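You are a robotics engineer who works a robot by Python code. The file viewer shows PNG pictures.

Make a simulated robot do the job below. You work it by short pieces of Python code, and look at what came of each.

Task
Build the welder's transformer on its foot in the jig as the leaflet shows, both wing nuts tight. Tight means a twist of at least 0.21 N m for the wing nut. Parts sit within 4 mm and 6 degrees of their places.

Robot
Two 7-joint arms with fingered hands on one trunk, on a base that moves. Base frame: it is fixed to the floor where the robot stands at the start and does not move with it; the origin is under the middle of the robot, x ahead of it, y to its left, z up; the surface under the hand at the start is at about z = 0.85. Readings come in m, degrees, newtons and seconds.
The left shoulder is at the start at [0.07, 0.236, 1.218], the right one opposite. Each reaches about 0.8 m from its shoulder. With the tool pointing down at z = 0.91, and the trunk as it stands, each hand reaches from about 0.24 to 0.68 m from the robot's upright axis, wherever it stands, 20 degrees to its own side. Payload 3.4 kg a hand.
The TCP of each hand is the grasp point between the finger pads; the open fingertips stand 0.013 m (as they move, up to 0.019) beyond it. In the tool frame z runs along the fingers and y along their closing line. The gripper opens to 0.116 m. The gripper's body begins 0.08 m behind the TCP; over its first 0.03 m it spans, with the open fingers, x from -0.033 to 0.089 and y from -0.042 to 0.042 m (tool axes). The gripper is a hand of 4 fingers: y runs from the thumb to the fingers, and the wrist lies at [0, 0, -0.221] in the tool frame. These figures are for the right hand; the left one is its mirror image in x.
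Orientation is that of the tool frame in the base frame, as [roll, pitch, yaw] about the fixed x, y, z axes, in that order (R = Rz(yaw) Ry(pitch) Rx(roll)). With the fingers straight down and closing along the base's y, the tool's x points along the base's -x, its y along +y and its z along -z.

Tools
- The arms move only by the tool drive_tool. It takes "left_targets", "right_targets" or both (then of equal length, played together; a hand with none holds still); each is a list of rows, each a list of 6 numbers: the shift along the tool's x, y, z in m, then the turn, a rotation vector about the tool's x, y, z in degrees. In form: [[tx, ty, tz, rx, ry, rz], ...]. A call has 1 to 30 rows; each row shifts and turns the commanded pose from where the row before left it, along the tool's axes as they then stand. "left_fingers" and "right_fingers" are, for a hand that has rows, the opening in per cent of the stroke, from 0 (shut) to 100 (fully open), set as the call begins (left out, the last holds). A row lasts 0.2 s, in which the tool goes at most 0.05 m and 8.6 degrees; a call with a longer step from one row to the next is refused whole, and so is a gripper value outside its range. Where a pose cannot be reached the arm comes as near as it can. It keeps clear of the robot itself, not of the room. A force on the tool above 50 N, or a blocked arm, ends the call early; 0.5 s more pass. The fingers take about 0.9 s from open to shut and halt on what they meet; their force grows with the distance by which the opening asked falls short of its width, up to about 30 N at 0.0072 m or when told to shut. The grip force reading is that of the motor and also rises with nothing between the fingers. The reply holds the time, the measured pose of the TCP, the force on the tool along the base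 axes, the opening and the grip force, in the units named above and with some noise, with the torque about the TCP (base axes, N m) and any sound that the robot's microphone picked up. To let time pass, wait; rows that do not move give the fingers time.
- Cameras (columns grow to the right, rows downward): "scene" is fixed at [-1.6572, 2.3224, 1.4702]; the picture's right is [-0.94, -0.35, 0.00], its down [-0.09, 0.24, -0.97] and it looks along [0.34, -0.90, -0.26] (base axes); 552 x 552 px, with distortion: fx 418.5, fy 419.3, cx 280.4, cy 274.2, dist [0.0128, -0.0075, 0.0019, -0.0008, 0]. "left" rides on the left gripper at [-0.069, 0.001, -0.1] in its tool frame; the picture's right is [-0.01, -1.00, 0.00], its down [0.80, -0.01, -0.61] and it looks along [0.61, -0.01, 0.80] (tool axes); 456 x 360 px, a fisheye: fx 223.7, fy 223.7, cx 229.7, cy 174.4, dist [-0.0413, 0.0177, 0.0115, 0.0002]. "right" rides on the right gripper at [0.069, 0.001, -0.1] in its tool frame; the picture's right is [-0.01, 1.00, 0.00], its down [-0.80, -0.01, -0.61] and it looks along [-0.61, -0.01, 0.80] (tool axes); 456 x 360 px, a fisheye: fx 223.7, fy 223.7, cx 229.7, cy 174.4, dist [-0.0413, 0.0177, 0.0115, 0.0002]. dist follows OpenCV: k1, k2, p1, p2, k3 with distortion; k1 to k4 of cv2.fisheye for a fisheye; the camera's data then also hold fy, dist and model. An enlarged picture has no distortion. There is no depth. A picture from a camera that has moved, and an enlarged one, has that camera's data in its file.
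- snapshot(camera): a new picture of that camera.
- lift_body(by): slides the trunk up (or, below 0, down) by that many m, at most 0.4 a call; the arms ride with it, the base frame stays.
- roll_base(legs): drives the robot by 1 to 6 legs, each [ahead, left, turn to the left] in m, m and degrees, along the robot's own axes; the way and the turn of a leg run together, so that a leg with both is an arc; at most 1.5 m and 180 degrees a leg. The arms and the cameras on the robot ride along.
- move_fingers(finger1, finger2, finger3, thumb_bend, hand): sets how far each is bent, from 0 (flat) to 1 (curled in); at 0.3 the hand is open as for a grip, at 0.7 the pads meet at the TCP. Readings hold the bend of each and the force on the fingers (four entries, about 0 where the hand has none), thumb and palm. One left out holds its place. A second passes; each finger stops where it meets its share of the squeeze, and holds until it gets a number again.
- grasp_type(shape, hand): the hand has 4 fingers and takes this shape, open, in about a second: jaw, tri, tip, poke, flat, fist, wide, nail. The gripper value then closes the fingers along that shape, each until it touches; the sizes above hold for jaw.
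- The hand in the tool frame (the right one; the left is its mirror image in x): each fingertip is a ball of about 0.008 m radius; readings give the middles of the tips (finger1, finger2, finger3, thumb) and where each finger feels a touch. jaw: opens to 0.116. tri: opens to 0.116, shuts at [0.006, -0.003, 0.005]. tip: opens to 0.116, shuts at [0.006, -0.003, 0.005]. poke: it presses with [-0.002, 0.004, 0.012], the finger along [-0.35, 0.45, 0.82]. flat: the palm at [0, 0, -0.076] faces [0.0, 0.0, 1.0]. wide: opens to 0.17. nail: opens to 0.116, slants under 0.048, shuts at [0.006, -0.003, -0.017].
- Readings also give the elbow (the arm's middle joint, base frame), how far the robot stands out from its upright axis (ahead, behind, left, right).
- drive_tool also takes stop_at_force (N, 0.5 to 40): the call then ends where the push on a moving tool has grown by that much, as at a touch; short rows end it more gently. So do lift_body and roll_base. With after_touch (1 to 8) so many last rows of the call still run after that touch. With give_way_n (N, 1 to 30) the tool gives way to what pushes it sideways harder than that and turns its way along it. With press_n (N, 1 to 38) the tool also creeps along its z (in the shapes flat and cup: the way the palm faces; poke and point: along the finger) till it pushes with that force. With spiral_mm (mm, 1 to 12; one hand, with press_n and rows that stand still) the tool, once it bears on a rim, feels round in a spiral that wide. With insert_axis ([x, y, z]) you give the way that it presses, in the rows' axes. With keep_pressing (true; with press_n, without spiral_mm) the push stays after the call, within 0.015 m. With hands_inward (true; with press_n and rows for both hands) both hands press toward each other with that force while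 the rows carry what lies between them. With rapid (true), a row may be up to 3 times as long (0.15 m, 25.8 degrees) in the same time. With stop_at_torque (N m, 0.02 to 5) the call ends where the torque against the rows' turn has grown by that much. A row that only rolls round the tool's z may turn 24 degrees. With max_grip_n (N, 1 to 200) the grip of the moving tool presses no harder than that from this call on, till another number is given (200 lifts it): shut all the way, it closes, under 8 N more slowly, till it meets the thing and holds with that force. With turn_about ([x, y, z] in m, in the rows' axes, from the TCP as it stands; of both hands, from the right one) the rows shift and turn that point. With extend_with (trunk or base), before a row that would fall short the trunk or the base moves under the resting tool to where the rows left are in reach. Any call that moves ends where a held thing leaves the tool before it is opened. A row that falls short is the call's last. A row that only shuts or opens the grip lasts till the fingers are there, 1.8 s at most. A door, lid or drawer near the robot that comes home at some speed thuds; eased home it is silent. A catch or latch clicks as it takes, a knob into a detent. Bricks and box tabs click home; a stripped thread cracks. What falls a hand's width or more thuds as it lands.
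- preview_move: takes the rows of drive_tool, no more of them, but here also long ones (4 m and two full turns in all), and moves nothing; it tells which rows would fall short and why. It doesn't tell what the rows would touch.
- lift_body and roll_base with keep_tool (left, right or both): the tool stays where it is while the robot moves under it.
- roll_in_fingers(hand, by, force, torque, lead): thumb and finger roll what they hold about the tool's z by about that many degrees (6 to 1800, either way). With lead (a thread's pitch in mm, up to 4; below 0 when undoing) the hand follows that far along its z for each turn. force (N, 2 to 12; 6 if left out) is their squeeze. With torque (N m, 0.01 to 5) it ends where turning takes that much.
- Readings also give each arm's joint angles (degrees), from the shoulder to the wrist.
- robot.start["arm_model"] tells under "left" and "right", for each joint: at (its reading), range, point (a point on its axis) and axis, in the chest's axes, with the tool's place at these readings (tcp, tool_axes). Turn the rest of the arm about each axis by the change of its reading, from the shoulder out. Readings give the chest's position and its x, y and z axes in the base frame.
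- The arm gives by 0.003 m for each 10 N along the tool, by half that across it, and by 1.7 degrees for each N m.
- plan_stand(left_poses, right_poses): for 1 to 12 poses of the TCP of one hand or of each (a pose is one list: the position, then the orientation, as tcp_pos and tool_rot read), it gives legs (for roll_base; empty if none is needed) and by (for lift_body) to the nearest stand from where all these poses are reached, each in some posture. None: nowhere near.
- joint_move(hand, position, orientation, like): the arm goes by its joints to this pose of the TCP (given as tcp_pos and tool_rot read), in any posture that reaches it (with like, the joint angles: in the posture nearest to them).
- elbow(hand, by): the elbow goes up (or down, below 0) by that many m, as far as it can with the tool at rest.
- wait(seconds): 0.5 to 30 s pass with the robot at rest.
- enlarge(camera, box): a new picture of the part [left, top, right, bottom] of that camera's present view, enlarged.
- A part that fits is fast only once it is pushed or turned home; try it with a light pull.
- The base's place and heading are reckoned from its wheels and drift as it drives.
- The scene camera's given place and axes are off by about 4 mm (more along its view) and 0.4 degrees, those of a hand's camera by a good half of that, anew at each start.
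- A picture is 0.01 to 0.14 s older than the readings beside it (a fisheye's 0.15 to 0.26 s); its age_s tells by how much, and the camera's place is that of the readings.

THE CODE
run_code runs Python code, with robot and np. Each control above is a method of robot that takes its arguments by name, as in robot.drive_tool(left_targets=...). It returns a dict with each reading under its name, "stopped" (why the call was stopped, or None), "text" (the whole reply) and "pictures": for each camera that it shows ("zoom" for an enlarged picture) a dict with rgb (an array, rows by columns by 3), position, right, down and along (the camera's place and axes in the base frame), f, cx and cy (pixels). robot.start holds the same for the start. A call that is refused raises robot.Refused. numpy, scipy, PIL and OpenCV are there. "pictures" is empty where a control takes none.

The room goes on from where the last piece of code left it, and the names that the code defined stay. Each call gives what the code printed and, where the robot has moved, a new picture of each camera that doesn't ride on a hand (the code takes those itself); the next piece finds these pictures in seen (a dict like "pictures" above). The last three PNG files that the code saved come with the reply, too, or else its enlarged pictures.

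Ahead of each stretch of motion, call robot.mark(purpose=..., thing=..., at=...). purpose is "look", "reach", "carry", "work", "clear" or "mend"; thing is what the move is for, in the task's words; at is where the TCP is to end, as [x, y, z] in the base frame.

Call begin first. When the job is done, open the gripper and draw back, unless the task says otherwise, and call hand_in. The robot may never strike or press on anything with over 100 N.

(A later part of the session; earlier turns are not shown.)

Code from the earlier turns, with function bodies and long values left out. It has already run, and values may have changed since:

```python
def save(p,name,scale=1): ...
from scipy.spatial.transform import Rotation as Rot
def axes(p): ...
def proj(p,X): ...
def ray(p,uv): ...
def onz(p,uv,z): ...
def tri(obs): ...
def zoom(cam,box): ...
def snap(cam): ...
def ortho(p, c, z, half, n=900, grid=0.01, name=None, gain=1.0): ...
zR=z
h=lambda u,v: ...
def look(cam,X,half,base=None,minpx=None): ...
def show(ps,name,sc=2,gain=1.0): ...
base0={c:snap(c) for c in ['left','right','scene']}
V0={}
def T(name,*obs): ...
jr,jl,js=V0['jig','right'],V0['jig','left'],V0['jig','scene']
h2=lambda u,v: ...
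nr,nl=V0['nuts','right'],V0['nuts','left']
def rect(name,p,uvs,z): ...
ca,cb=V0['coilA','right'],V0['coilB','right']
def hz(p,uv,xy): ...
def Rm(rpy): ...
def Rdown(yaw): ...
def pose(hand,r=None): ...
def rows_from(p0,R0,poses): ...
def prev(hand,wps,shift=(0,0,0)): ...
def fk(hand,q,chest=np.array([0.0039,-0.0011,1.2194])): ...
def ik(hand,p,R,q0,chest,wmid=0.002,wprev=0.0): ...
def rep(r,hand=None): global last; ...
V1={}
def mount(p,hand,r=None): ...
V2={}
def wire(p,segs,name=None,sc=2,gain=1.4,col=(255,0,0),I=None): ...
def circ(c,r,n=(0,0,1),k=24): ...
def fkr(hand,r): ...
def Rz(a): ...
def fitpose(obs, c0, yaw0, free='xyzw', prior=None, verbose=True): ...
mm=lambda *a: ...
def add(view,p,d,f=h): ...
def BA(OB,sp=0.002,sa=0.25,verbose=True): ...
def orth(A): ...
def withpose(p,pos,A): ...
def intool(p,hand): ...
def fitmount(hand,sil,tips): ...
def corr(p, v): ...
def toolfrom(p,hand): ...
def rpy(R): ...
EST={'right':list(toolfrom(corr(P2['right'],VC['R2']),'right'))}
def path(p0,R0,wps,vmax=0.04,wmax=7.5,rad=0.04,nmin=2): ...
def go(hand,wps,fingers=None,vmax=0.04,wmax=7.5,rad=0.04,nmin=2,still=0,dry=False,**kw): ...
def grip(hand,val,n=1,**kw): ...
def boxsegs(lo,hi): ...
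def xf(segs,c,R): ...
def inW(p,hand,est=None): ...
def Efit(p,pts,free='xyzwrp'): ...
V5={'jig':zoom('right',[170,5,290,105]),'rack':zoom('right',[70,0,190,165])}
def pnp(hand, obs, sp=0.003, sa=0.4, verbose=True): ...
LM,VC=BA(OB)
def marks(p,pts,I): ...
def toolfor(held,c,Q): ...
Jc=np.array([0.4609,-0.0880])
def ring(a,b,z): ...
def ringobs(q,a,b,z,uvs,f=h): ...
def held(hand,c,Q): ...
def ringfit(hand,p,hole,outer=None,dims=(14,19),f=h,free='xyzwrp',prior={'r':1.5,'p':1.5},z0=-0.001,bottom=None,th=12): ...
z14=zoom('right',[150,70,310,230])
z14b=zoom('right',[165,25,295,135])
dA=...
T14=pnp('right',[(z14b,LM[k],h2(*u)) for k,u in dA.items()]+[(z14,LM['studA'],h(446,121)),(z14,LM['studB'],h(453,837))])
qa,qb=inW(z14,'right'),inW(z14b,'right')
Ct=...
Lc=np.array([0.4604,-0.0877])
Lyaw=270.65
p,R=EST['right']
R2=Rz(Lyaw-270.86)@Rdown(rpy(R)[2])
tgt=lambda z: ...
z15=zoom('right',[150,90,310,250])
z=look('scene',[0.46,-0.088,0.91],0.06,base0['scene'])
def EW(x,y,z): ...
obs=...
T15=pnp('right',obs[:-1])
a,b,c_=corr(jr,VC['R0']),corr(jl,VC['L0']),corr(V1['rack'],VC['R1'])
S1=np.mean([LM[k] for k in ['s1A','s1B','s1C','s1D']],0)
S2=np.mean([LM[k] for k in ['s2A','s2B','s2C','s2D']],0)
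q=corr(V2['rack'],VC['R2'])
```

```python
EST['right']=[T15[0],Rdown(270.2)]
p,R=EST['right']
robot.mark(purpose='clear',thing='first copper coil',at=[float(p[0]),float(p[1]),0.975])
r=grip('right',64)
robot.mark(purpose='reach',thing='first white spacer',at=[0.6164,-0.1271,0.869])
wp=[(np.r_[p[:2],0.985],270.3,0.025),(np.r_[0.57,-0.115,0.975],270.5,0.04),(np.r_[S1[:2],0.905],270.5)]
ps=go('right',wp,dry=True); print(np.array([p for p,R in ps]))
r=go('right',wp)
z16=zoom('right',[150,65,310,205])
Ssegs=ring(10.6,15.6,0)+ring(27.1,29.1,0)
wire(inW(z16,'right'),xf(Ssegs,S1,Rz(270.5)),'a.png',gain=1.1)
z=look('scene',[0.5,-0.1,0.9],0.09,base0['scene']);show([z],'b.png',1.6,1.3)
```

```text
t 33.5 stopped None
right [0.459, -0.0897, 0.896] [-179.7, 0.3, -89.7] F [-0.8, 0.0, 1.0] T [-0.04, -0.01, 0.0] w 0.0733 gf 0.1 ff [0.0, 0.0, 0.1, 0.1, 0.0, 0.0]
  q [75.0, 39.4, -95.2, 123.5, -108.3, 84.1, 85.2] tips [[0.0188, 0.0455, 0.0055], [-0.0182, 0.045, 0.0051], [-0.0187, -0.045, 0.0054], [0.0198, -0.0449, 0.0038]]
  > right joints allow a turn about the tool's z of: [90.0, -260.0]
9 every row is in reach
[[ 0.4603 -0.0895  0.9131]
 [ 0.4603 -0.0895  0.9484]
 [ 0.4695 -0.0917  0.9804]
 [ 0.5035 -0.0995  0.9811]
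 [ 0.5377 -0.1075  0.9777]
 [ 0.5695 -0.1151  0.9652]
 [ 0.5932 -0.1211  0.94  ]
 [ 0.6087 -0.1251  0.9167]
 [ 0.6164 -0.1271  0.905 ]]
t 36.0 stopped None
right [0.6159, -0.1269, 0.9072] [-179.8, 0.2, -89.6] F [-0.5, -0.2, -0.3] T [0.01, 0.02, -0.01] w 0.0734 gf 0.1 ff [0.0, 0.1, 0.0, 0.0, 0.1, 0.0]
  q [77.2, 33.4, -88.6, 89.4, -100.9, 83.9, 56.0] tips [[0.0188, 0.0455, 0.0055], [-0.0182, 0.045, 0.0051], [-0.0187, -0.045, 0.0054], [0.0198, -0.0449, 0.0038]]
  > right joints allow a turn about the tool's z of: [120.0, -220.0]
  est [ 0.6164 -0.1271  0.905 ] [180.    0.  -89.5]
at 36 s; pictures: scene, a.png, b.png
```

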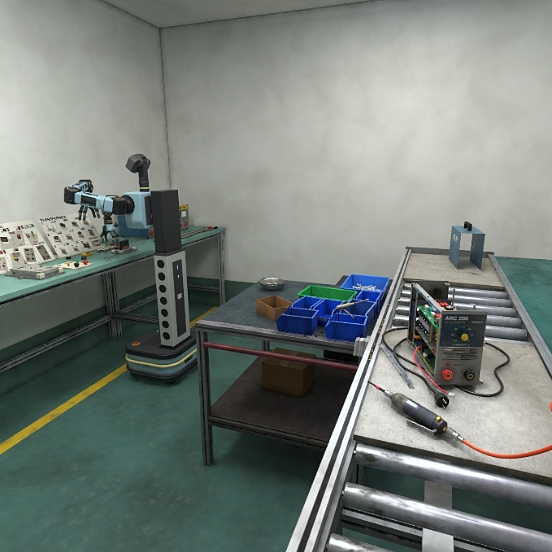

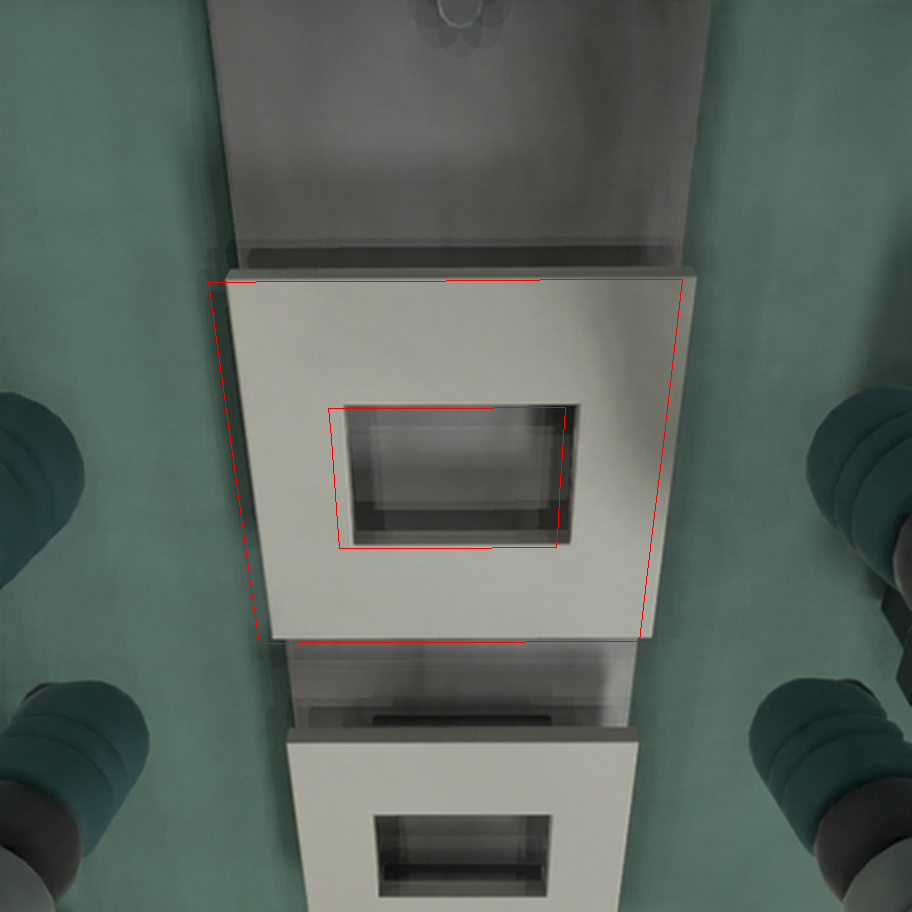

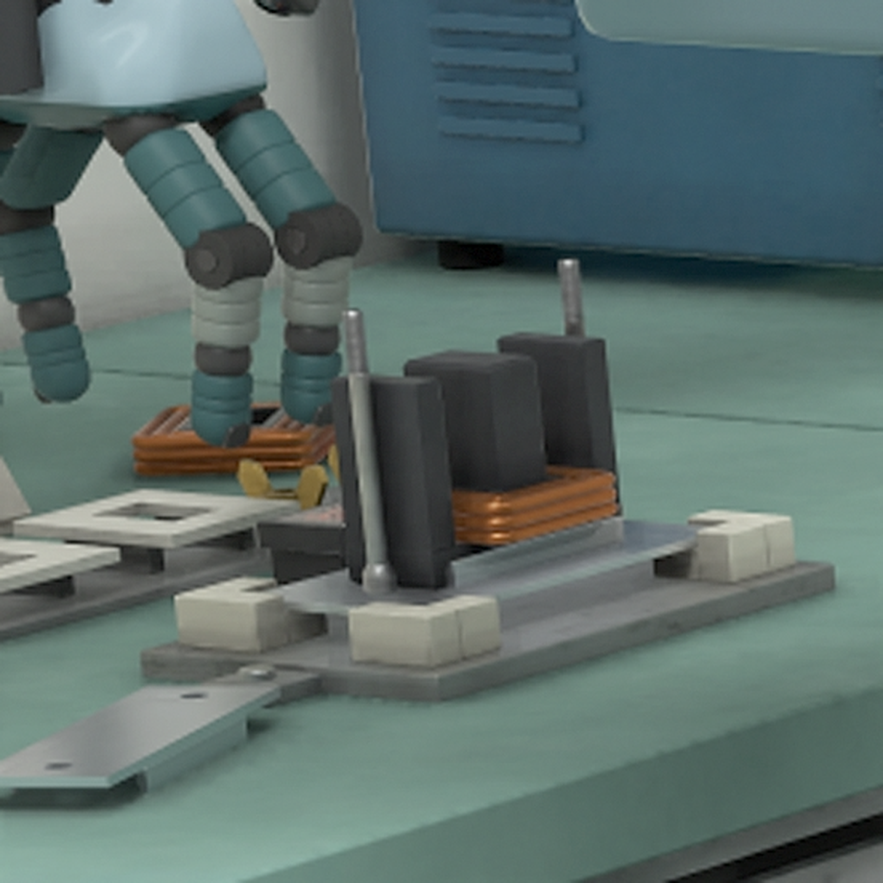

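```python
d={'s1C':(226,282),'s1A':(697,277),'s1B':(652,637),'s1D':(272,638),'s1c':(344,405),'s1a':(580,404),'s1b':(570,544),'s1d':(354,544),'s2C':(287,743),'s2A':(639,742),'s2c':(374,815),'s2a':(552,815),'s2b':(547,896),'s2d':(380,897)}
T16=pnp('right',[(z16,LM[k],h(*u)) for k,u in d.items()]); print(T16[0],rpy(T16[1]))
St=ringfit('right',z16,[d[k] for k in ('s1c','s1a','s1b','s1d')],[d[k] for k in ('s1C','s1A','s1B','s1D')],dims=(27.1,29.1),z0=0.04,prior={'r':.3,'p':.3})
EST['right']=[T16[0],Rdown(rpy(T16[1])[2])]
r=go('right',[(np.r_[S1[:2],0.8692],270.55)],vmax=0.014)
z17=zoom('right',[140,95,320,215])
z=look('scene',np.r_[S1[:2],0.875],0.05,base0['scene'])
wire(inW(z17,'right'),xf(Ssegs,S1,Rz(270.5)),'a.png',gain=1.1);show([z],'b.png',1.6,1.3)
```

```text
pnp corr [ 1.48 -0.09  1.08  0.13 -0.62 -0.34] res [0.17 0.19 0.16 0.23 0.17 0.04 0.18 0.19 0.06 0.29 0.11 0.04 0.12 0.2 ]
[ 0.6179 -0.1272  0.9061] [-179.38    0.12  -89.84]
pose [ 0.6144 -0.1271  0.8655] yaw -89.51 tilt -0.08 -0.23 res mm [0.09 0.11 0.05 0.11 0.28 0.02 0.08 0.18]
 in tool [0.     0.002  0.0395] [-0.08  0.23  0.01]
t 37.1 stopped None
right [0.6166, -0.1266, 0.8711] [-179.9, 0.3, -89.2] F [0.2, 0.3, 0.5] T [0.04, 0.02, 0.0] w 0.0734 gf 0.1 ff [0.1, 0.0, 0.0, 0.0, 0.0, 0.0]
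  q [74.0, 32.3, -90.3, 86.8, -103.3, 80.2, 54.9] tips [[0.0188, 0.0455, 0.0055], [-0.0182, 0.045, 0.0051], [-0.0187, -0.045, 0.0054], [0.0198, -0.0449, 0.0038]]
  > right joints allow a turn about the tool's z of: [120.0, -220.0]
  est [ 0.6164 -0.1271  0.8692] [180.     0.   -89.45]
at 37 s; pictures: scene, a.png, b.png
```

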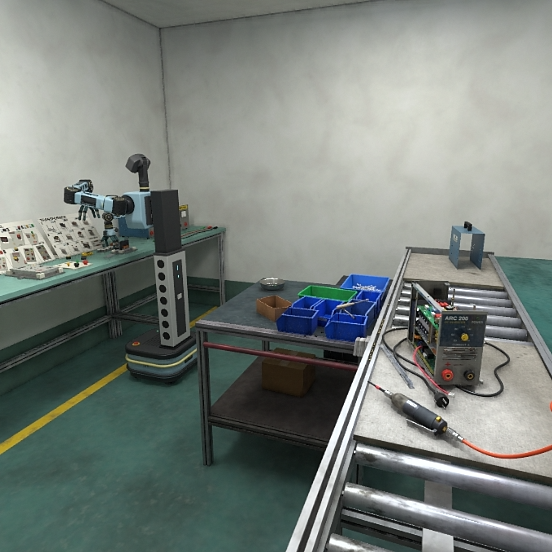

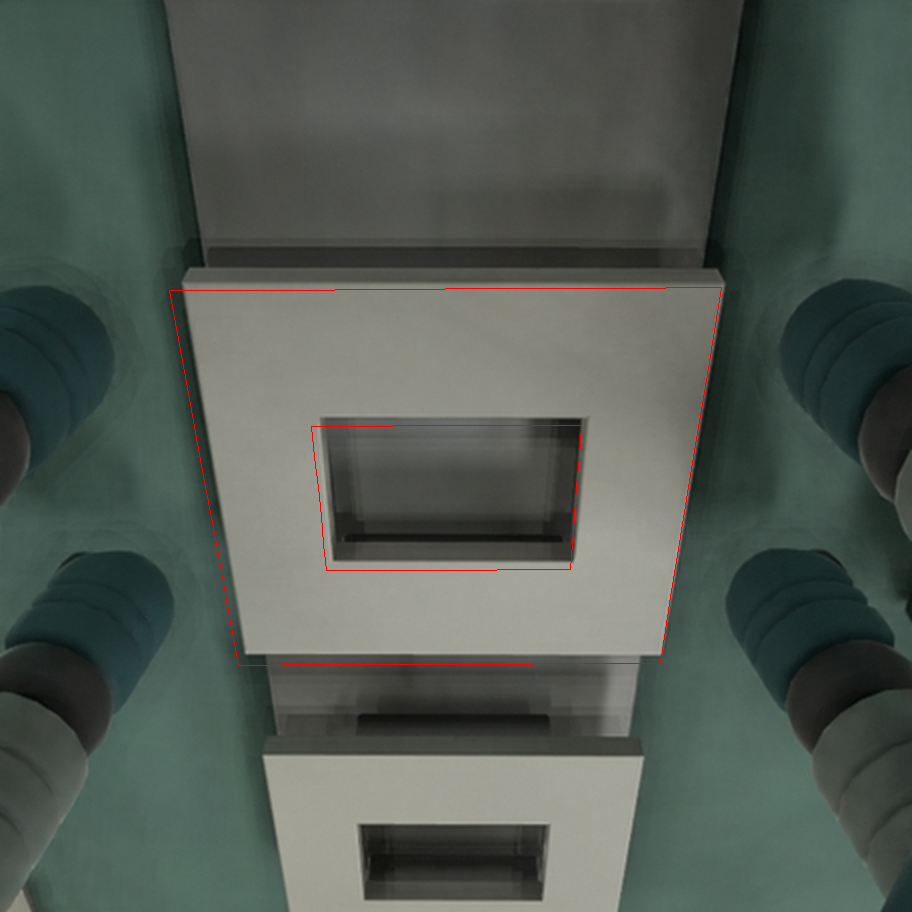

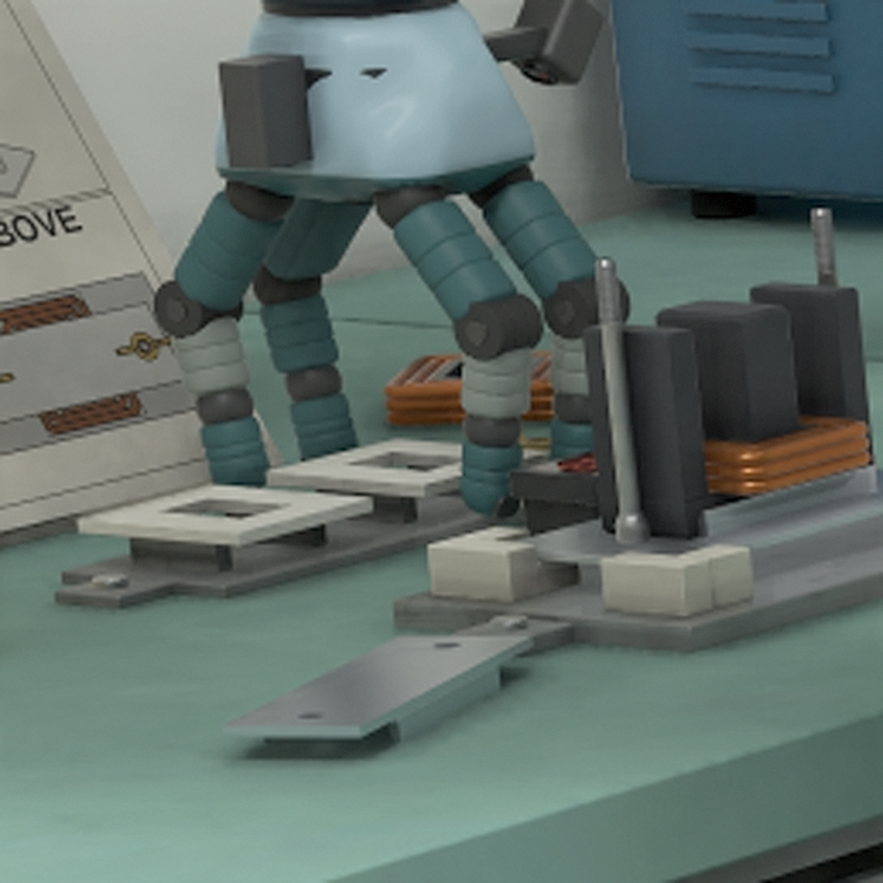

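```python
d={'s1C':(183,284),'s1A':(725,283),'s1B':(662,654),'s1D':(246,654),'s1c':(319,417),'s1a':(589,417),'s1b':(575,561),'s1d':(333,561),'s2C':(263,756),'s2A':(644,755),'s2c':(357,824),'s2a':(550,824),'s2b':(544,900),'s2d':(364,900)}
T17=pnp('right',[(z17,LM[k],h(*u)) for k,u in d.items()]); print(T17[0],rpy(T17[1]), T17[1].T@(S1-T17[0]))
St=ringfit('right',z17,[d[k] for k in ('s1c','s1a','s1b','s1d')],[d[k] for k in ('s1C','s1A','s1B','s1D')],dims=(27.1,29.1),z0=0.003,prior={'r':.3,'p':.3})
```

```text
pnp corr [ 0.7  -0.08  2.04  0.16 -0.29  0.05] res [0.12 0.26 0.16 0.11 0.27 0.13 0.3  0.04 0.13 0.27 0.29 0.11 0.25 0.04]
[ 0.6171 -0.1272  0.8712] [-179.71    0.15  -89.4 ] [-0.0001  0.0007  0.0047]
pose [ 0.6156 -0.127   0.8645] yaw -89.80 tilt -0.01 -0.14 res mm [0.21 0.21 0.11 0.12 0.17 0.08 0.03 0.05]
 in tool [-0.0001  0.0008  0.0047] [-0.01  0.14  0.35]
at 37 s; pictures: none, as the robot has not moved
```

```python
EST['right']=[T17[0],Rdown(270.5)]
p,R=EST['right']; d_=[0,0.0006,0.0023]
r=rep(robot.drive_tool(right_targets=[d_+[0,0,0]]+[[0]*6]*6,right_fingers=0,max_grip_n=7),'right'); EST['right'][0]=p+R@d_
z18=zoom('right',[140,95,320,215]); show([z18],'a.png',2,1.1); print(r.get('right_touch'))
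```

```text
t 38.6 stopped None
right [0.6151, -0.1277, 0.8687] [-179.8, 0.3, -89.2] F [-0.5, -0.3, 0.2] T [0.01, 0.0, -0.01] w 0.0522 gf 6.9 ff [5.7, 5.6, 5.4, 0.0, 6.1, 0.0]
  q [73.7, 32.3, -90.5, 87.0, -103.6, 79.9, 55.1] tips [[0.0192, 0.0346, 0.0051], [-0.0184, 0.0344, 0.0051], [-0.0187, -0.0337, 0.0053], [0.0189, -0.0328, 0.0043]]
  > right joints allow a turn about the tool's z of: [120.0, -220.0]
[[0.0189, 0.0297, 0.0021], [-0.0178, 0.0295, 0.002], [-0.0192, -0.029, 0.003], [0.0176, -0.0278, 0.0034]]
at 39 s; pictures: scene, a.png
```

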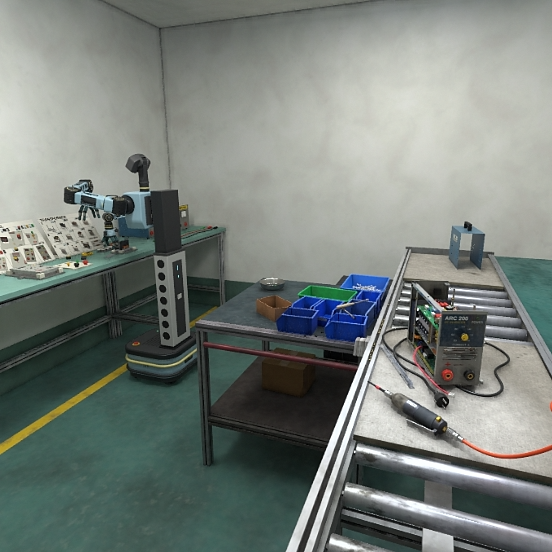

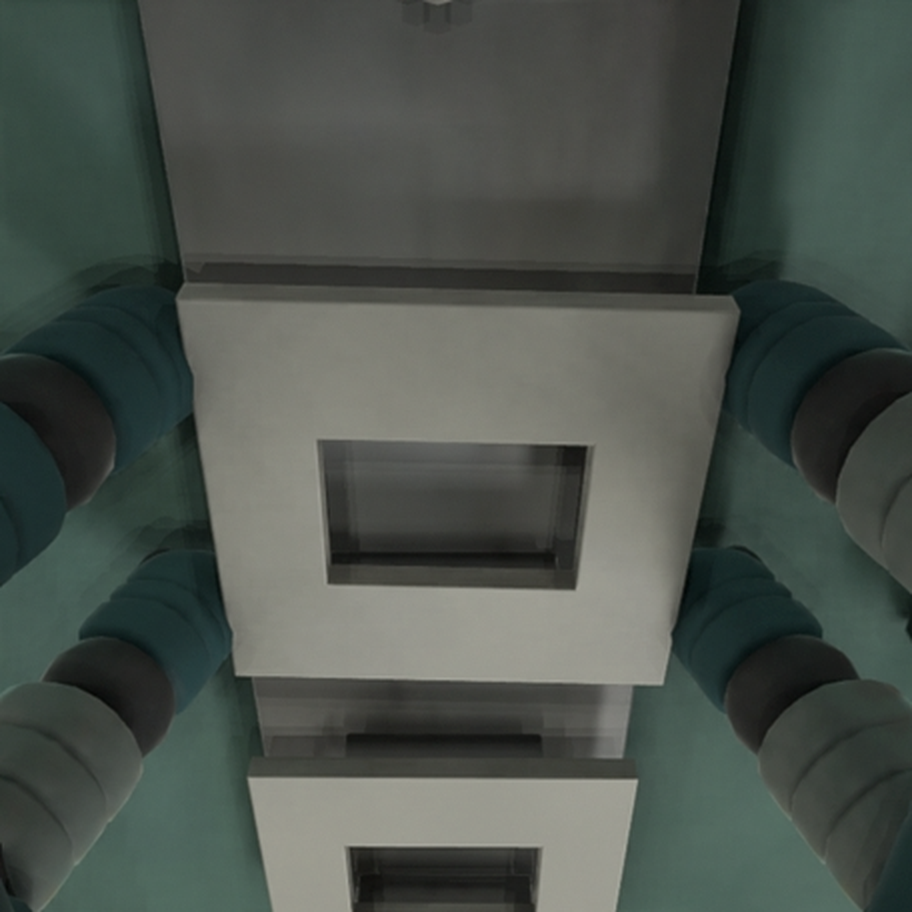

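```python
def carry(hand,wps,lift=(0.003,0.006,0.008,0.012),vmax=0.03,dry=False,**kw):
    p0,R0=EST[hand]; ps=[(p0+[0,0,z],R0) for z in np.cumsum(lift)]
    ps+=path(ps[-1][0],R0,wps,vmax)
    rows=rows_from(p0,R0,ps)
    if dry: print(len(rows),robot.preview_move(**{hand+'_targets':rows})['text'].split('\n')[0]); print(np.array([p for p,R in ps])); return
    r=rep(robot.drive_tool(**{hand+'_targets':rows},**kw),hand)
    if not r['stopped']: EST[hand]=list(ps[-1])
    return r
St=ringfit('right',z18,[(317,439),(595,446),(577,590),(328,584)],[(176,299),(741,311),(664,685),(235,675)],dims=(27.1,29.1),z0=0.003,prior={'r':1,'p':1})
def level(Hd):  # keep only the yaw of a held part
    a=np.degrees(Rot.from_matrix(Hd[1]@np.diag([1,-1,-1])).as_rotvec())[2]; return (Hd[0],Rz(a)@np.diag([1,-1,-1]))
tp,tR=toolfor(level(St),np.r_[Lc,0.9425],Rz(Lyaw)); print(tp,rpy(tR))
p,R=EST['right']
wp=[(np.r_[0.595,-0.118,0.965],R,0.05),(np.r_[0.475,tp[1],0.967],tR,0.02),(tp,tR)]
carry('right',wp,dry=True)
robot.mark(purpose='carry',thing='first white spacer onto the core',at=[float(tp[0]),float(tp[1]),0.898])
r=carry('right',wp)
z19=zoom('right',[150,70,310,230]); z19b=zoom('right',[165,25,295,135])
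show([z19,z19b],'a.png',2,1.5)
```

```text
pose [ 0.6157 -0.127   0.8696] yaw -91.02 tilt -0.64 -0.70 res mm [0.06 0.12 0.11 0.03 0.1  0.11 0.02 0.12]
 in tool [-0.0002  0.0008 -0.0007] [-0.65  0.69  1.52]
[ 0.4612 -0.0878  0.9418] [180.     0.   -87.83]
13 every row is in reach
[[ 0.6165 -0.1272  0.8719]
 [ 0.6165 -0.1272  0.8779]
 [ 0.6165 -0.1272  0.8859]
 [ 0.6165 -0.1272  0.8979]
 [ 0.612  -0.1253  0.912 ]
 [ 0.6034 -0.1217  0.9375]
 [ 0.5856 -0.1161  0.9567]
 [ 0.5608 -0.1094  0.9647]
 [ 0.5345 -0.1028  0.966 ]
 [ 0.5082 -0.0962  0.9664]
 [ 0.482  -0.0898  0.9652]
 [ 0.4664 -0.0878  0.9514]
 [ 0.4612 -0.0878  0.9418]]
t 41.7 stopped None
right [0.4587, -0.09, 0.9391] [-179.8, 0.3, -87.7] F [0.1, 0.3, 0.2] T [-0.01, 0.01, 0.0] w 0.0517 gf 7.0 ff [5.7, 5.6, 5.3, 0.0, 5.9, 0.0]
  q [78.5, 40.2, -90.5, 126.4, -102.2, 88.6, 84.0] tips [[0.0192, 0.0346, 0.0051], [-0.019, 0.0339, 0.0044], [-0.0187, -0.0337, 0.0053], [0.0189, -0.0328, 0.0043]]
  > right joints allow a turn about the tool's z of: [90.0, -250.0]
at 42 s; pictures: scene, a.png
```

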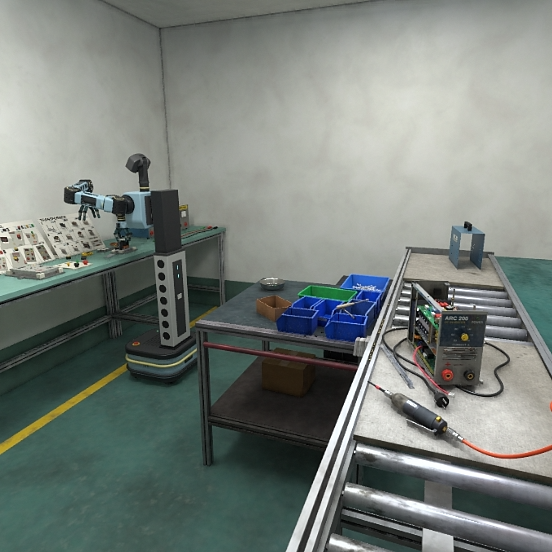

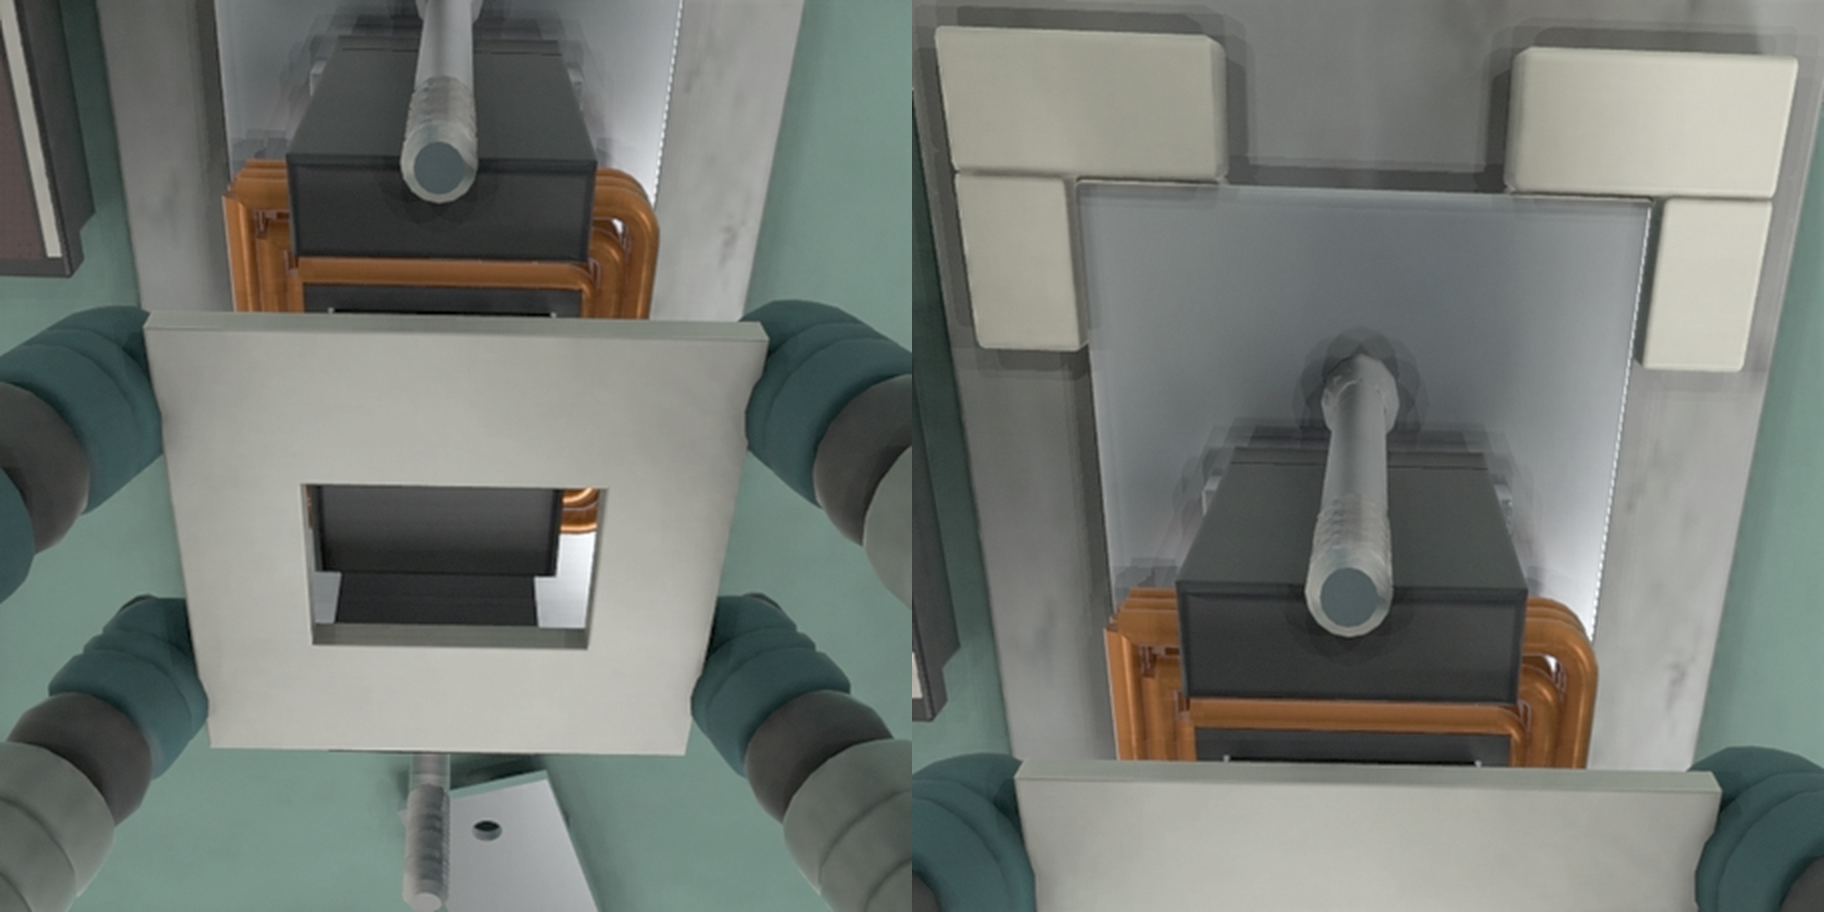

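```python
LM['f+-']=onz(inW(z14b,'right',T14),h2(1083,181),0.8698)
LM['studA']=np.array([0.4611,-0.1327,0.9497])
for k,m_ in {'n+':(40,14.9,59.3),'n-':(40,-14.9,59.3),'n2+':(30,14.9,59.3),'n2-':(30,-14.9,59.3),'m2+':(-10,14.8,58.4),'m2-':(-10,-14.8,58.4),'m+':(10,15,58.4),'m-':(10,-15,58.4),'f+':(-30,15,59.3),'f-':(-30,-15,59.3)}.items(): LM[k]=EW(*m_)
def fix(hand,*pairs,**kw):
    T=pnp(hand,[(p,LM[k],f(*u)) for p,d,f in pairs for k,u in d.items()],**kw); print(' tool',T[0],rpy(T[1])); EST[hand]=T; return T
def inworld(hand,Hd):
    t,R=EST[hand]; c,Q=t+R@Hd[0],R@Hd[1]; print(' part in W',c,rpy(Q)); return c,Q
T19=fix('right',(z19b,{'f--':(1654,200),'f+-':(1077,179),'studA':(1349,596),'blk--':(1645,369),'blk--o':(1512,191),'blk+-':(980,347),'b1':(1797,58),'b2':(936,27),'b3':(1743,371),'b4':(1079,350),'b5':(1222,178),'n+':(1176,581),'n-':(1528,590),'n2+':(1187,698),'n2-':(1520,705)},h2),(z19,{'studB':(426,902),'m2+':(320,571),'m2-':(557,577)},h))
St=ringfit('right',z19,[(301,484),(609,488),(587,649),(312,644)],[(144,326),(769,341),(686,755),(211,747)],dims=(27.1,29.1),z0=0.0,prior={'r':1.5,'p':1.5})
cs,Qs=inworld('right',St)
```

```text
pnp corr [-1.77 -0.95 -2.19 -0.07 -0.4   0.09] res [0.25 0.17 0.05 0.05 0.16 0.3  0.23 0.23 0.19 0.17 0.34 0.24 0.21 0.1  0.09 0.31 0.29 0.05]
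 tool [ 0.4594 -0.0888  0.9397] [-179.6    -0.08  -87.74]
pose [ 0.4587 -0.0886  0.9418] yaw -89.19 tilt 0.03 0.09 res mm [0.09 0.22 0.11 0.13 0.07 0.16 0.08 0.07]
 in tool [-0.0003  0.0007 -0.0022] [-0.37 -0.17  1.45]
 part in W [ 0.4587 -0.0886  0.9418] [  0.03   0.09 -89.19]
at 42 s; pictures: none, as the robot has not moved
```

```python
def insert(hand,Hd,z1,z2,vmax=0.005,force=4,yaw=None,xy=None):
    p,R=EST[hand]; c,Q=inworld(hand,Hd)
    R2=Rz((Lyaw if yaw is None else yaw)-rpy(Q)[2])@R
    tgt=lambda z:np.r_[Lc if xy is None else xy,z]-R2@Hd[0]
    r=go(hand,[(tgt(z1),R2,0.002),(tgt(z2),R2)],vmax=vmax,stop_at_force=force)
    inworld(hand,Hd); return r
r=insert('right',St,0.937,0.894)
z20=zoom('right',[150,90,310,250])
z=look('scene',[0.46,-0.088,0.91],0.06,base0['scene'])
show([z20],'a.png',2,1.5);show([z],'b.png',1.6,1.3)
```

```text
part in W [ 0.4587 -0.0886  0.9418] [  0.03   0.09 -89.19]
t 44.3 stopped stopped in row 11 (right hand): the force on the tool changed by as much as was asked; the commanded pose now lies on the row's line, as far along as the tool got
right [0.4617, -0.0869, 0.9018] [-179.8, 0.3, -87.7] F [0.0, 0.0, 1.2] T [0.0, 0.03, -0.02] w 0.0508 gf 7.4 ff [5.3, 4.9, 4.8, 0.0, 5.3, 0.0]
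  q [74.7, 39.3, -93.7, 123.6, -107.6, 85.2, 83.0] tips [[0.0192, 0.0346, 0.0051], [-0.019, 0.0339, 0.0044], [-0.0194, -0.0343, 0.0042], [0.0189, -0.0328, 0.0043]]
  > right joints allow a turn about the tool's z of: [90.0, -260.0]
  > stopped in row 11 (right hand): the force on the tool changed by as much as was asked; the commanded pose now lies on the row's line, as far along as the tool got
  est [ 0.4624 -0.0857  0.9024] [-179.6    -0.08  -87.9 ]
 part in W [ 0.4617 -0.0855  0.9045] [  0.03   0.09 -89.35]
at 44 s; pictures: scene, a.png, b.png
```

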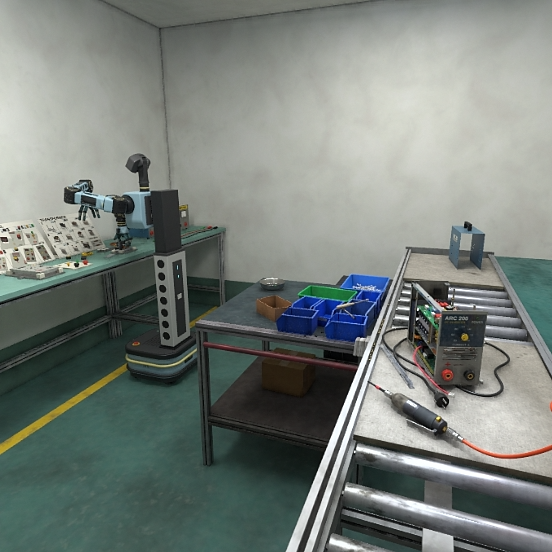

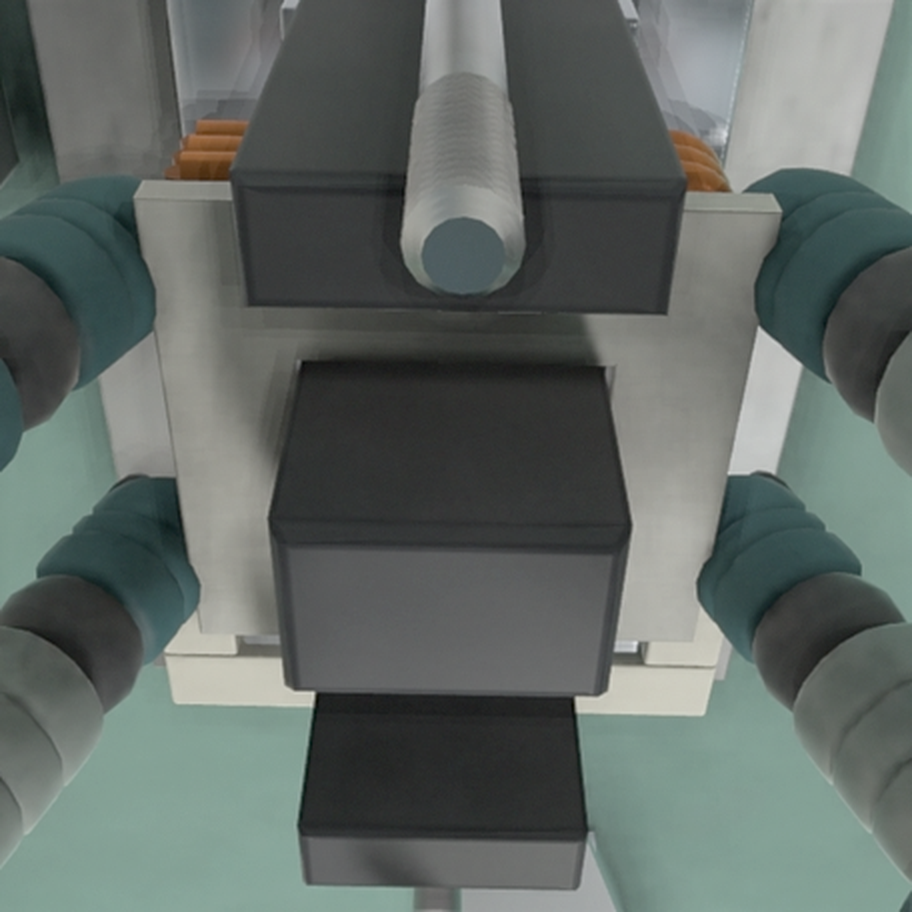

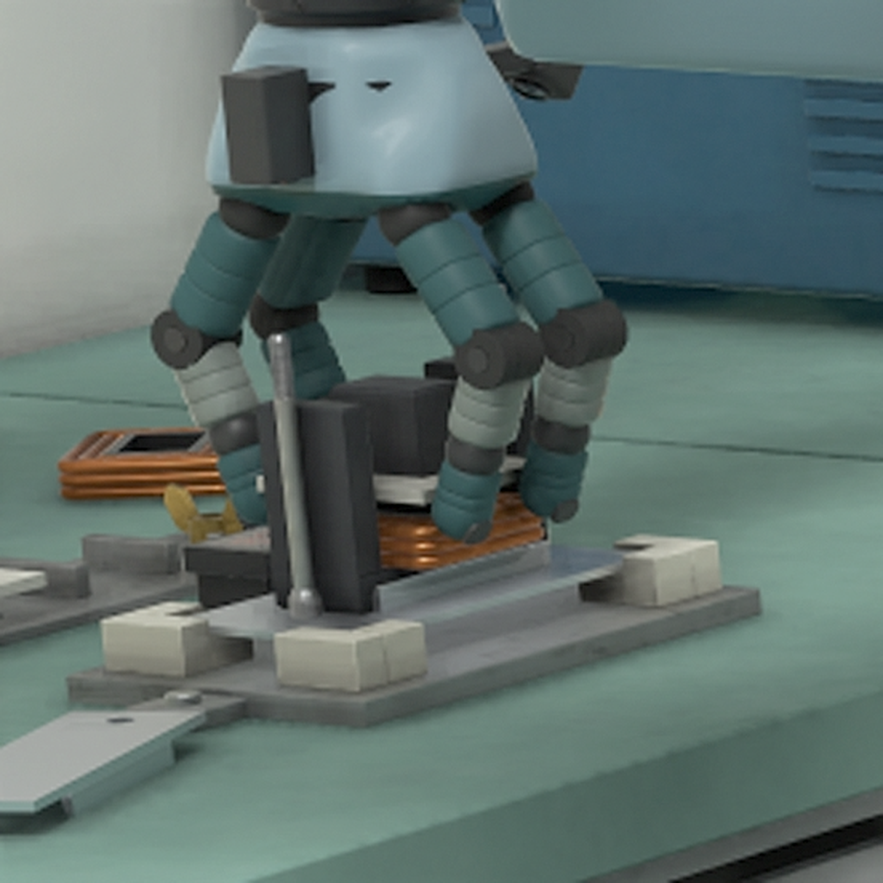

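```python
T20=fix('right',(z20,{'n+':(229,172),'n-':(687,179),'n2+':(246,306),'n2-':(668,314),'m+':(268,519),'m-':(633,526),'m2+':(290,689),'m2-':(603,696),'f+':(298,831),'f-':(588,837),'studA':(463,256)},h))
robot.mark(purpose='clear',thing='first white spacer',at=[0.461,-0.088,0.985])
r=rep(robot.drive_tool(right_targets=[[0,0,0.002,0,0,0],[0,0,0.002,0,0,0],[0]*6,[0]*6],right_fingers=64),'right'); EST['right'][0]=EST['right'][0]-[0,0,0.004]
PL=snap('left')
zy=zoom('left',[185,10,255,80]); zs=zoom('left',[270,20,410,110]); zi=zoom('left',[125,50,200,120])
show([PL],'a.png',2);show([zy,zs],'b.png',2)
z=look('scene',[0.46,-0.088,0.91],0.06,base0['scene']);show([z],'c.png',1.3,1.3)
```

```text
pnp corr [-1.52 -2.32 -1.59 -0.17  0.15  0.13] res [0.18 0.17 0.15 0.19 0.13 0.14 0.34 0.37 0.18 0.27 0.37]
 tool [ 0.4609 -0.088   0.9008] [-179.76   -0.25  -87.77]
t 45.9 stopped None
right [0.4607, -0.0871, 0.8985] [-179.8, 0.3, -87.7] F [0.7, 0.1, -0.3] T [0.01, 0.0, -0.01] w 0.0734 gf 0.2 ff [0.0, 0.0, 0.0, 0.1, 0.0, 0.1]
  q [74.3, 39.2, -94.1, 123.3, -108.3, 84.8, 83.0] tips [[0.0187, 0.0452, 0.0051], [-0.0193, 0.0457, 0.0044], [-0.0195, -0.045, 0.0037], [0.0185, -0.0454, 0.0036]]
  > right joints allow a turn about the tool's z of: [90.0, -260.0]
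at 46 s; pictures: scene, a.png, b.png, c.png
```

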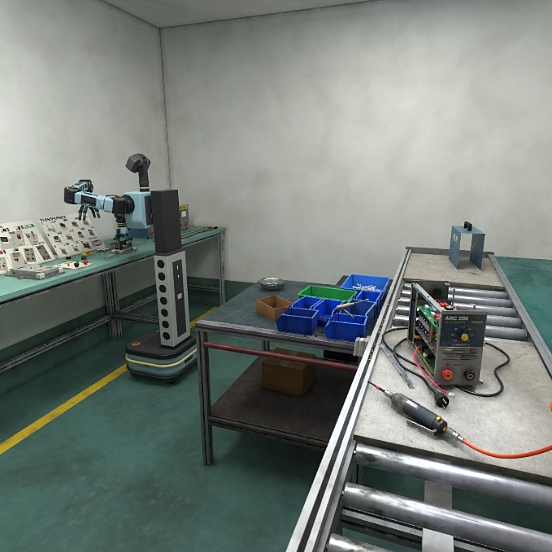

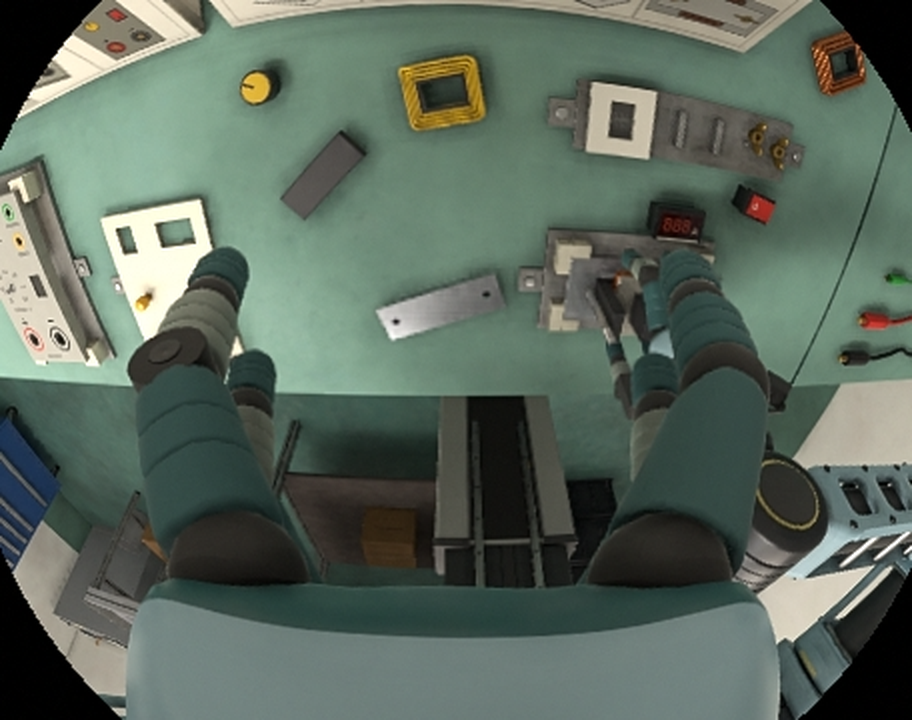

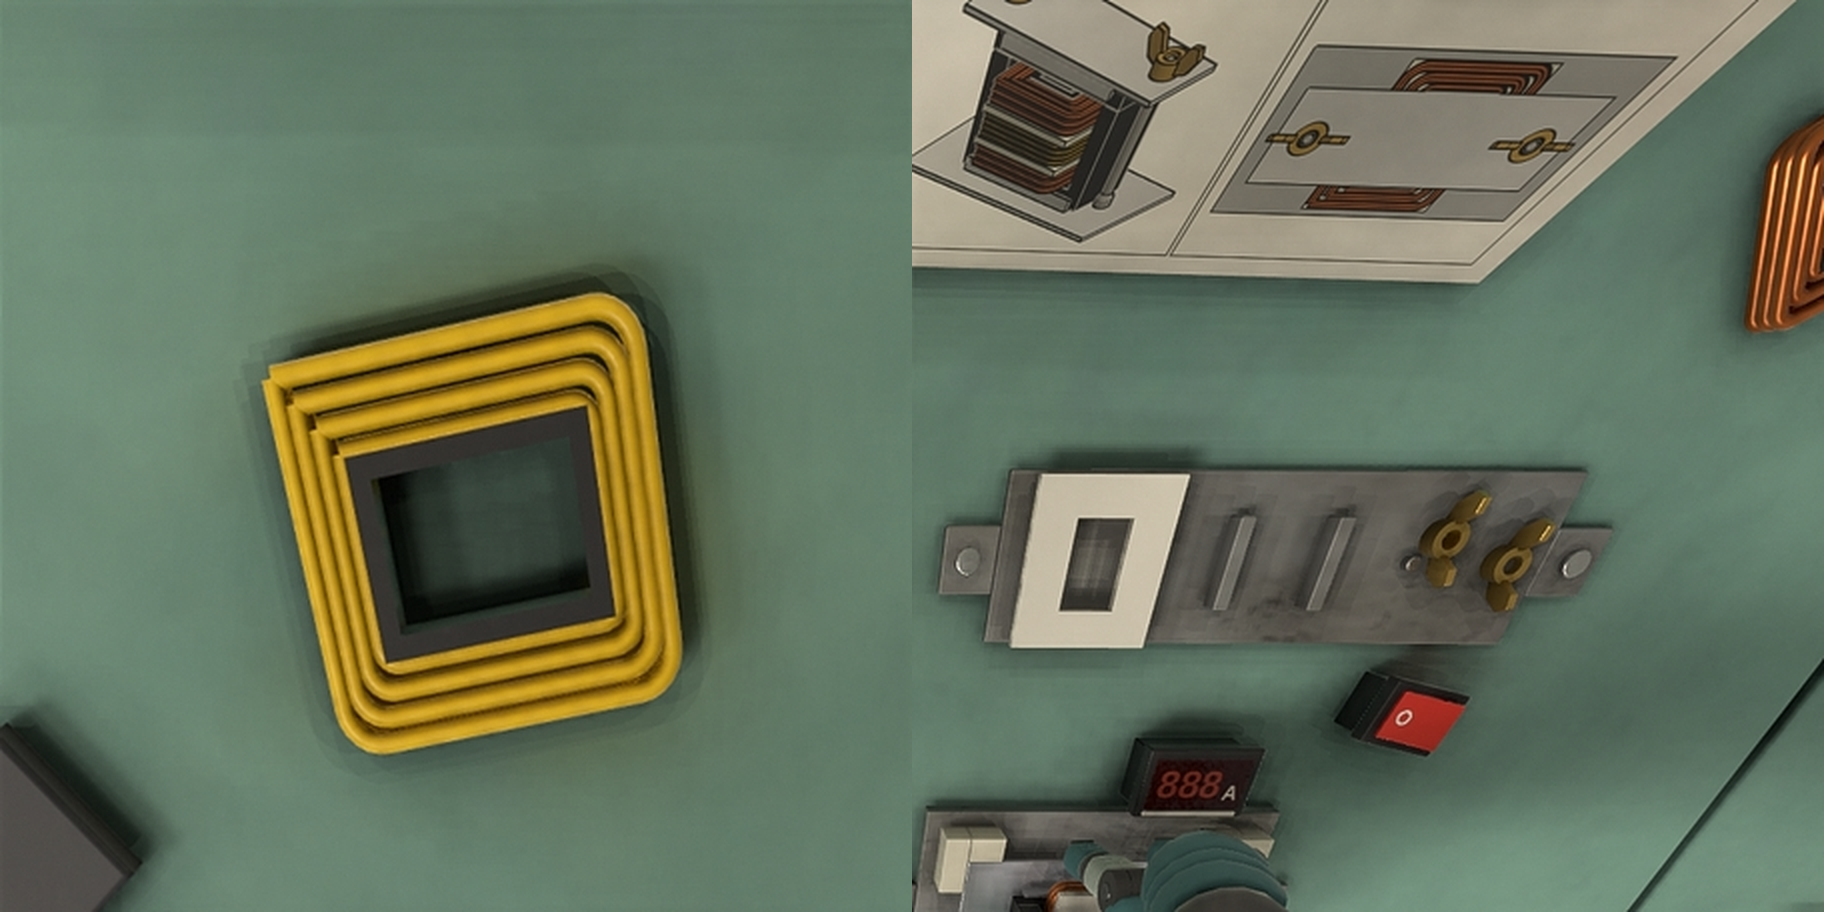

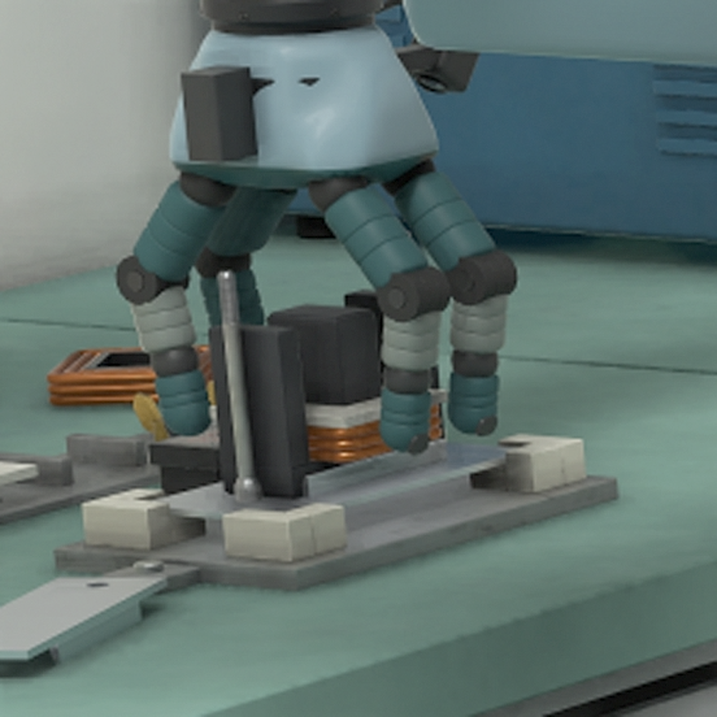

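```python
TL=fix('left',(zs,{'s2A':(1143,648),'s2B':(1011,646),'s2C':(1190,476),'s2D':(1041,474),'s2a':(1114,610),'s2b':(1059,610),'s2c':(1134,518),'s2d':(1078,518),'nut1':(1512,564),'nut2':(1450,537),'pin':(1413,564),'rk--':(1497,644),'rk+-':(1588,472)},h2))
q=inW(zy,'left')
rect('yellow hole',q,[h(372,479),h(569,436),h(590,587),h(403,634)],0.8612)
Py=rect('yellow bob',q,[h(344,458),h(588,406),h(615,616),h(386,663)],0.8612)
rect('yellow out',q,[h(259,368),h(640,282),h(687,690),h(348,763)],0.860)
print('leaflet foot',onz(inW(zs,'left'),h2(1478,283),0.851))
# leaflet slope from the printed frame seen in two cameras
print(tri([(inW(zs,'left'),h2(1678,58)),(corr(zR,VC['R0']),h(423,810))]),tri([(inW(zs,'left'),h2(1503,221)),(corr(zR,VC['R0']),h(422,739))]))
rect('coilB hole',corr(cb,VC['R0']),[h2(1325,472),h2(1478,407),h2(1541,481),h2(1393,545)],0.8612)
rect('plate',corr(V0['plate','left'],VC['L0']),[h(65,651),h(658,431),h(711,635),h(150,829)],0.859)
rect('I',corr(V0['I','left'],VC['L0']),[h2(1316,43),h2(1526,303),h2(1166,840),h2(964,636)],0.8582)
```

```text
pnp corr [ 0.77 -0.75  3.28  0.44 -0.23 -0.06] res [0.23 0.49 0.53 0.29 0.69 0.22 0.2  0.2  0.65 1.1  0.15 0.52 0.52]
 tool [0.5826 0.0757 1.1158] [179.56   0.23 179.94]
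yellow hole c [0.6285 0.0888 0.8612] sides [np.float64(31.4), np.float64(20.2), np.float64(31.2), np.float64(21.3)] ang [np.float64(-79.4), np.float64(-169.7), np.float64(102.6), np.float64(10.7)]
yellow bob c [0.6281 0.0889 0.8612] sides [np.float64(38.6), np.float64(28.1), np.float64(38.3), np.float64(28.2)] ang [np.float64(-79.7), np.float64(-170.0), np.float64(100.5), np.float64(10.6)]
yellow out c [0.6282 0.0888 0.86  ] sides [np.float64(58.9), np.float64(54.1), np.float64(58.3), np.float64(54.9)] ang [np.float64(-79.5), np.float64(-169.8), np.float64(101.3), np.float64(10.8)]
leaflet foot [ 0.6988 -0.1659  0.851 ]
(array([ 0.7319, -0.1516,  0.9125]), [np.float64(0.5), np.float64(0.5)]) (array([ 0.7094, -0.1501,  0.8738]), [np.float64(0.61), np.float64(0.61)])
coilB hole c [ 0.7214 -0.2788  0.8612] sides [np.float64(31.8), np.float64(20.8), np.float64(31.5), np.float64(21.4)] ang [np.float64(119.7), np.float64(28.2), np.float64(-59.2), np.float64(-151.0)]
plate c [0.431  0.0919 0.859 ] sides [np.float64(116.8), np.float64(37.3), np.float64(116.6), np.float64(37.4)] ang [np.float64(-70.3), np.float64(-160.5), np.float64(109.7), np.float64(19.8)]
I c [0.5618 0.1904 0.8582] sides [np.float64(30.2), np.float64(80.5), np.float64(30.2), np.float64(80.4)] ang [np.float64(-136.3), np.float64(132.8), np.float64(43.4), np.float64(-47.2)]
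at 46 s; pictures: none, as the robot has not moved
```

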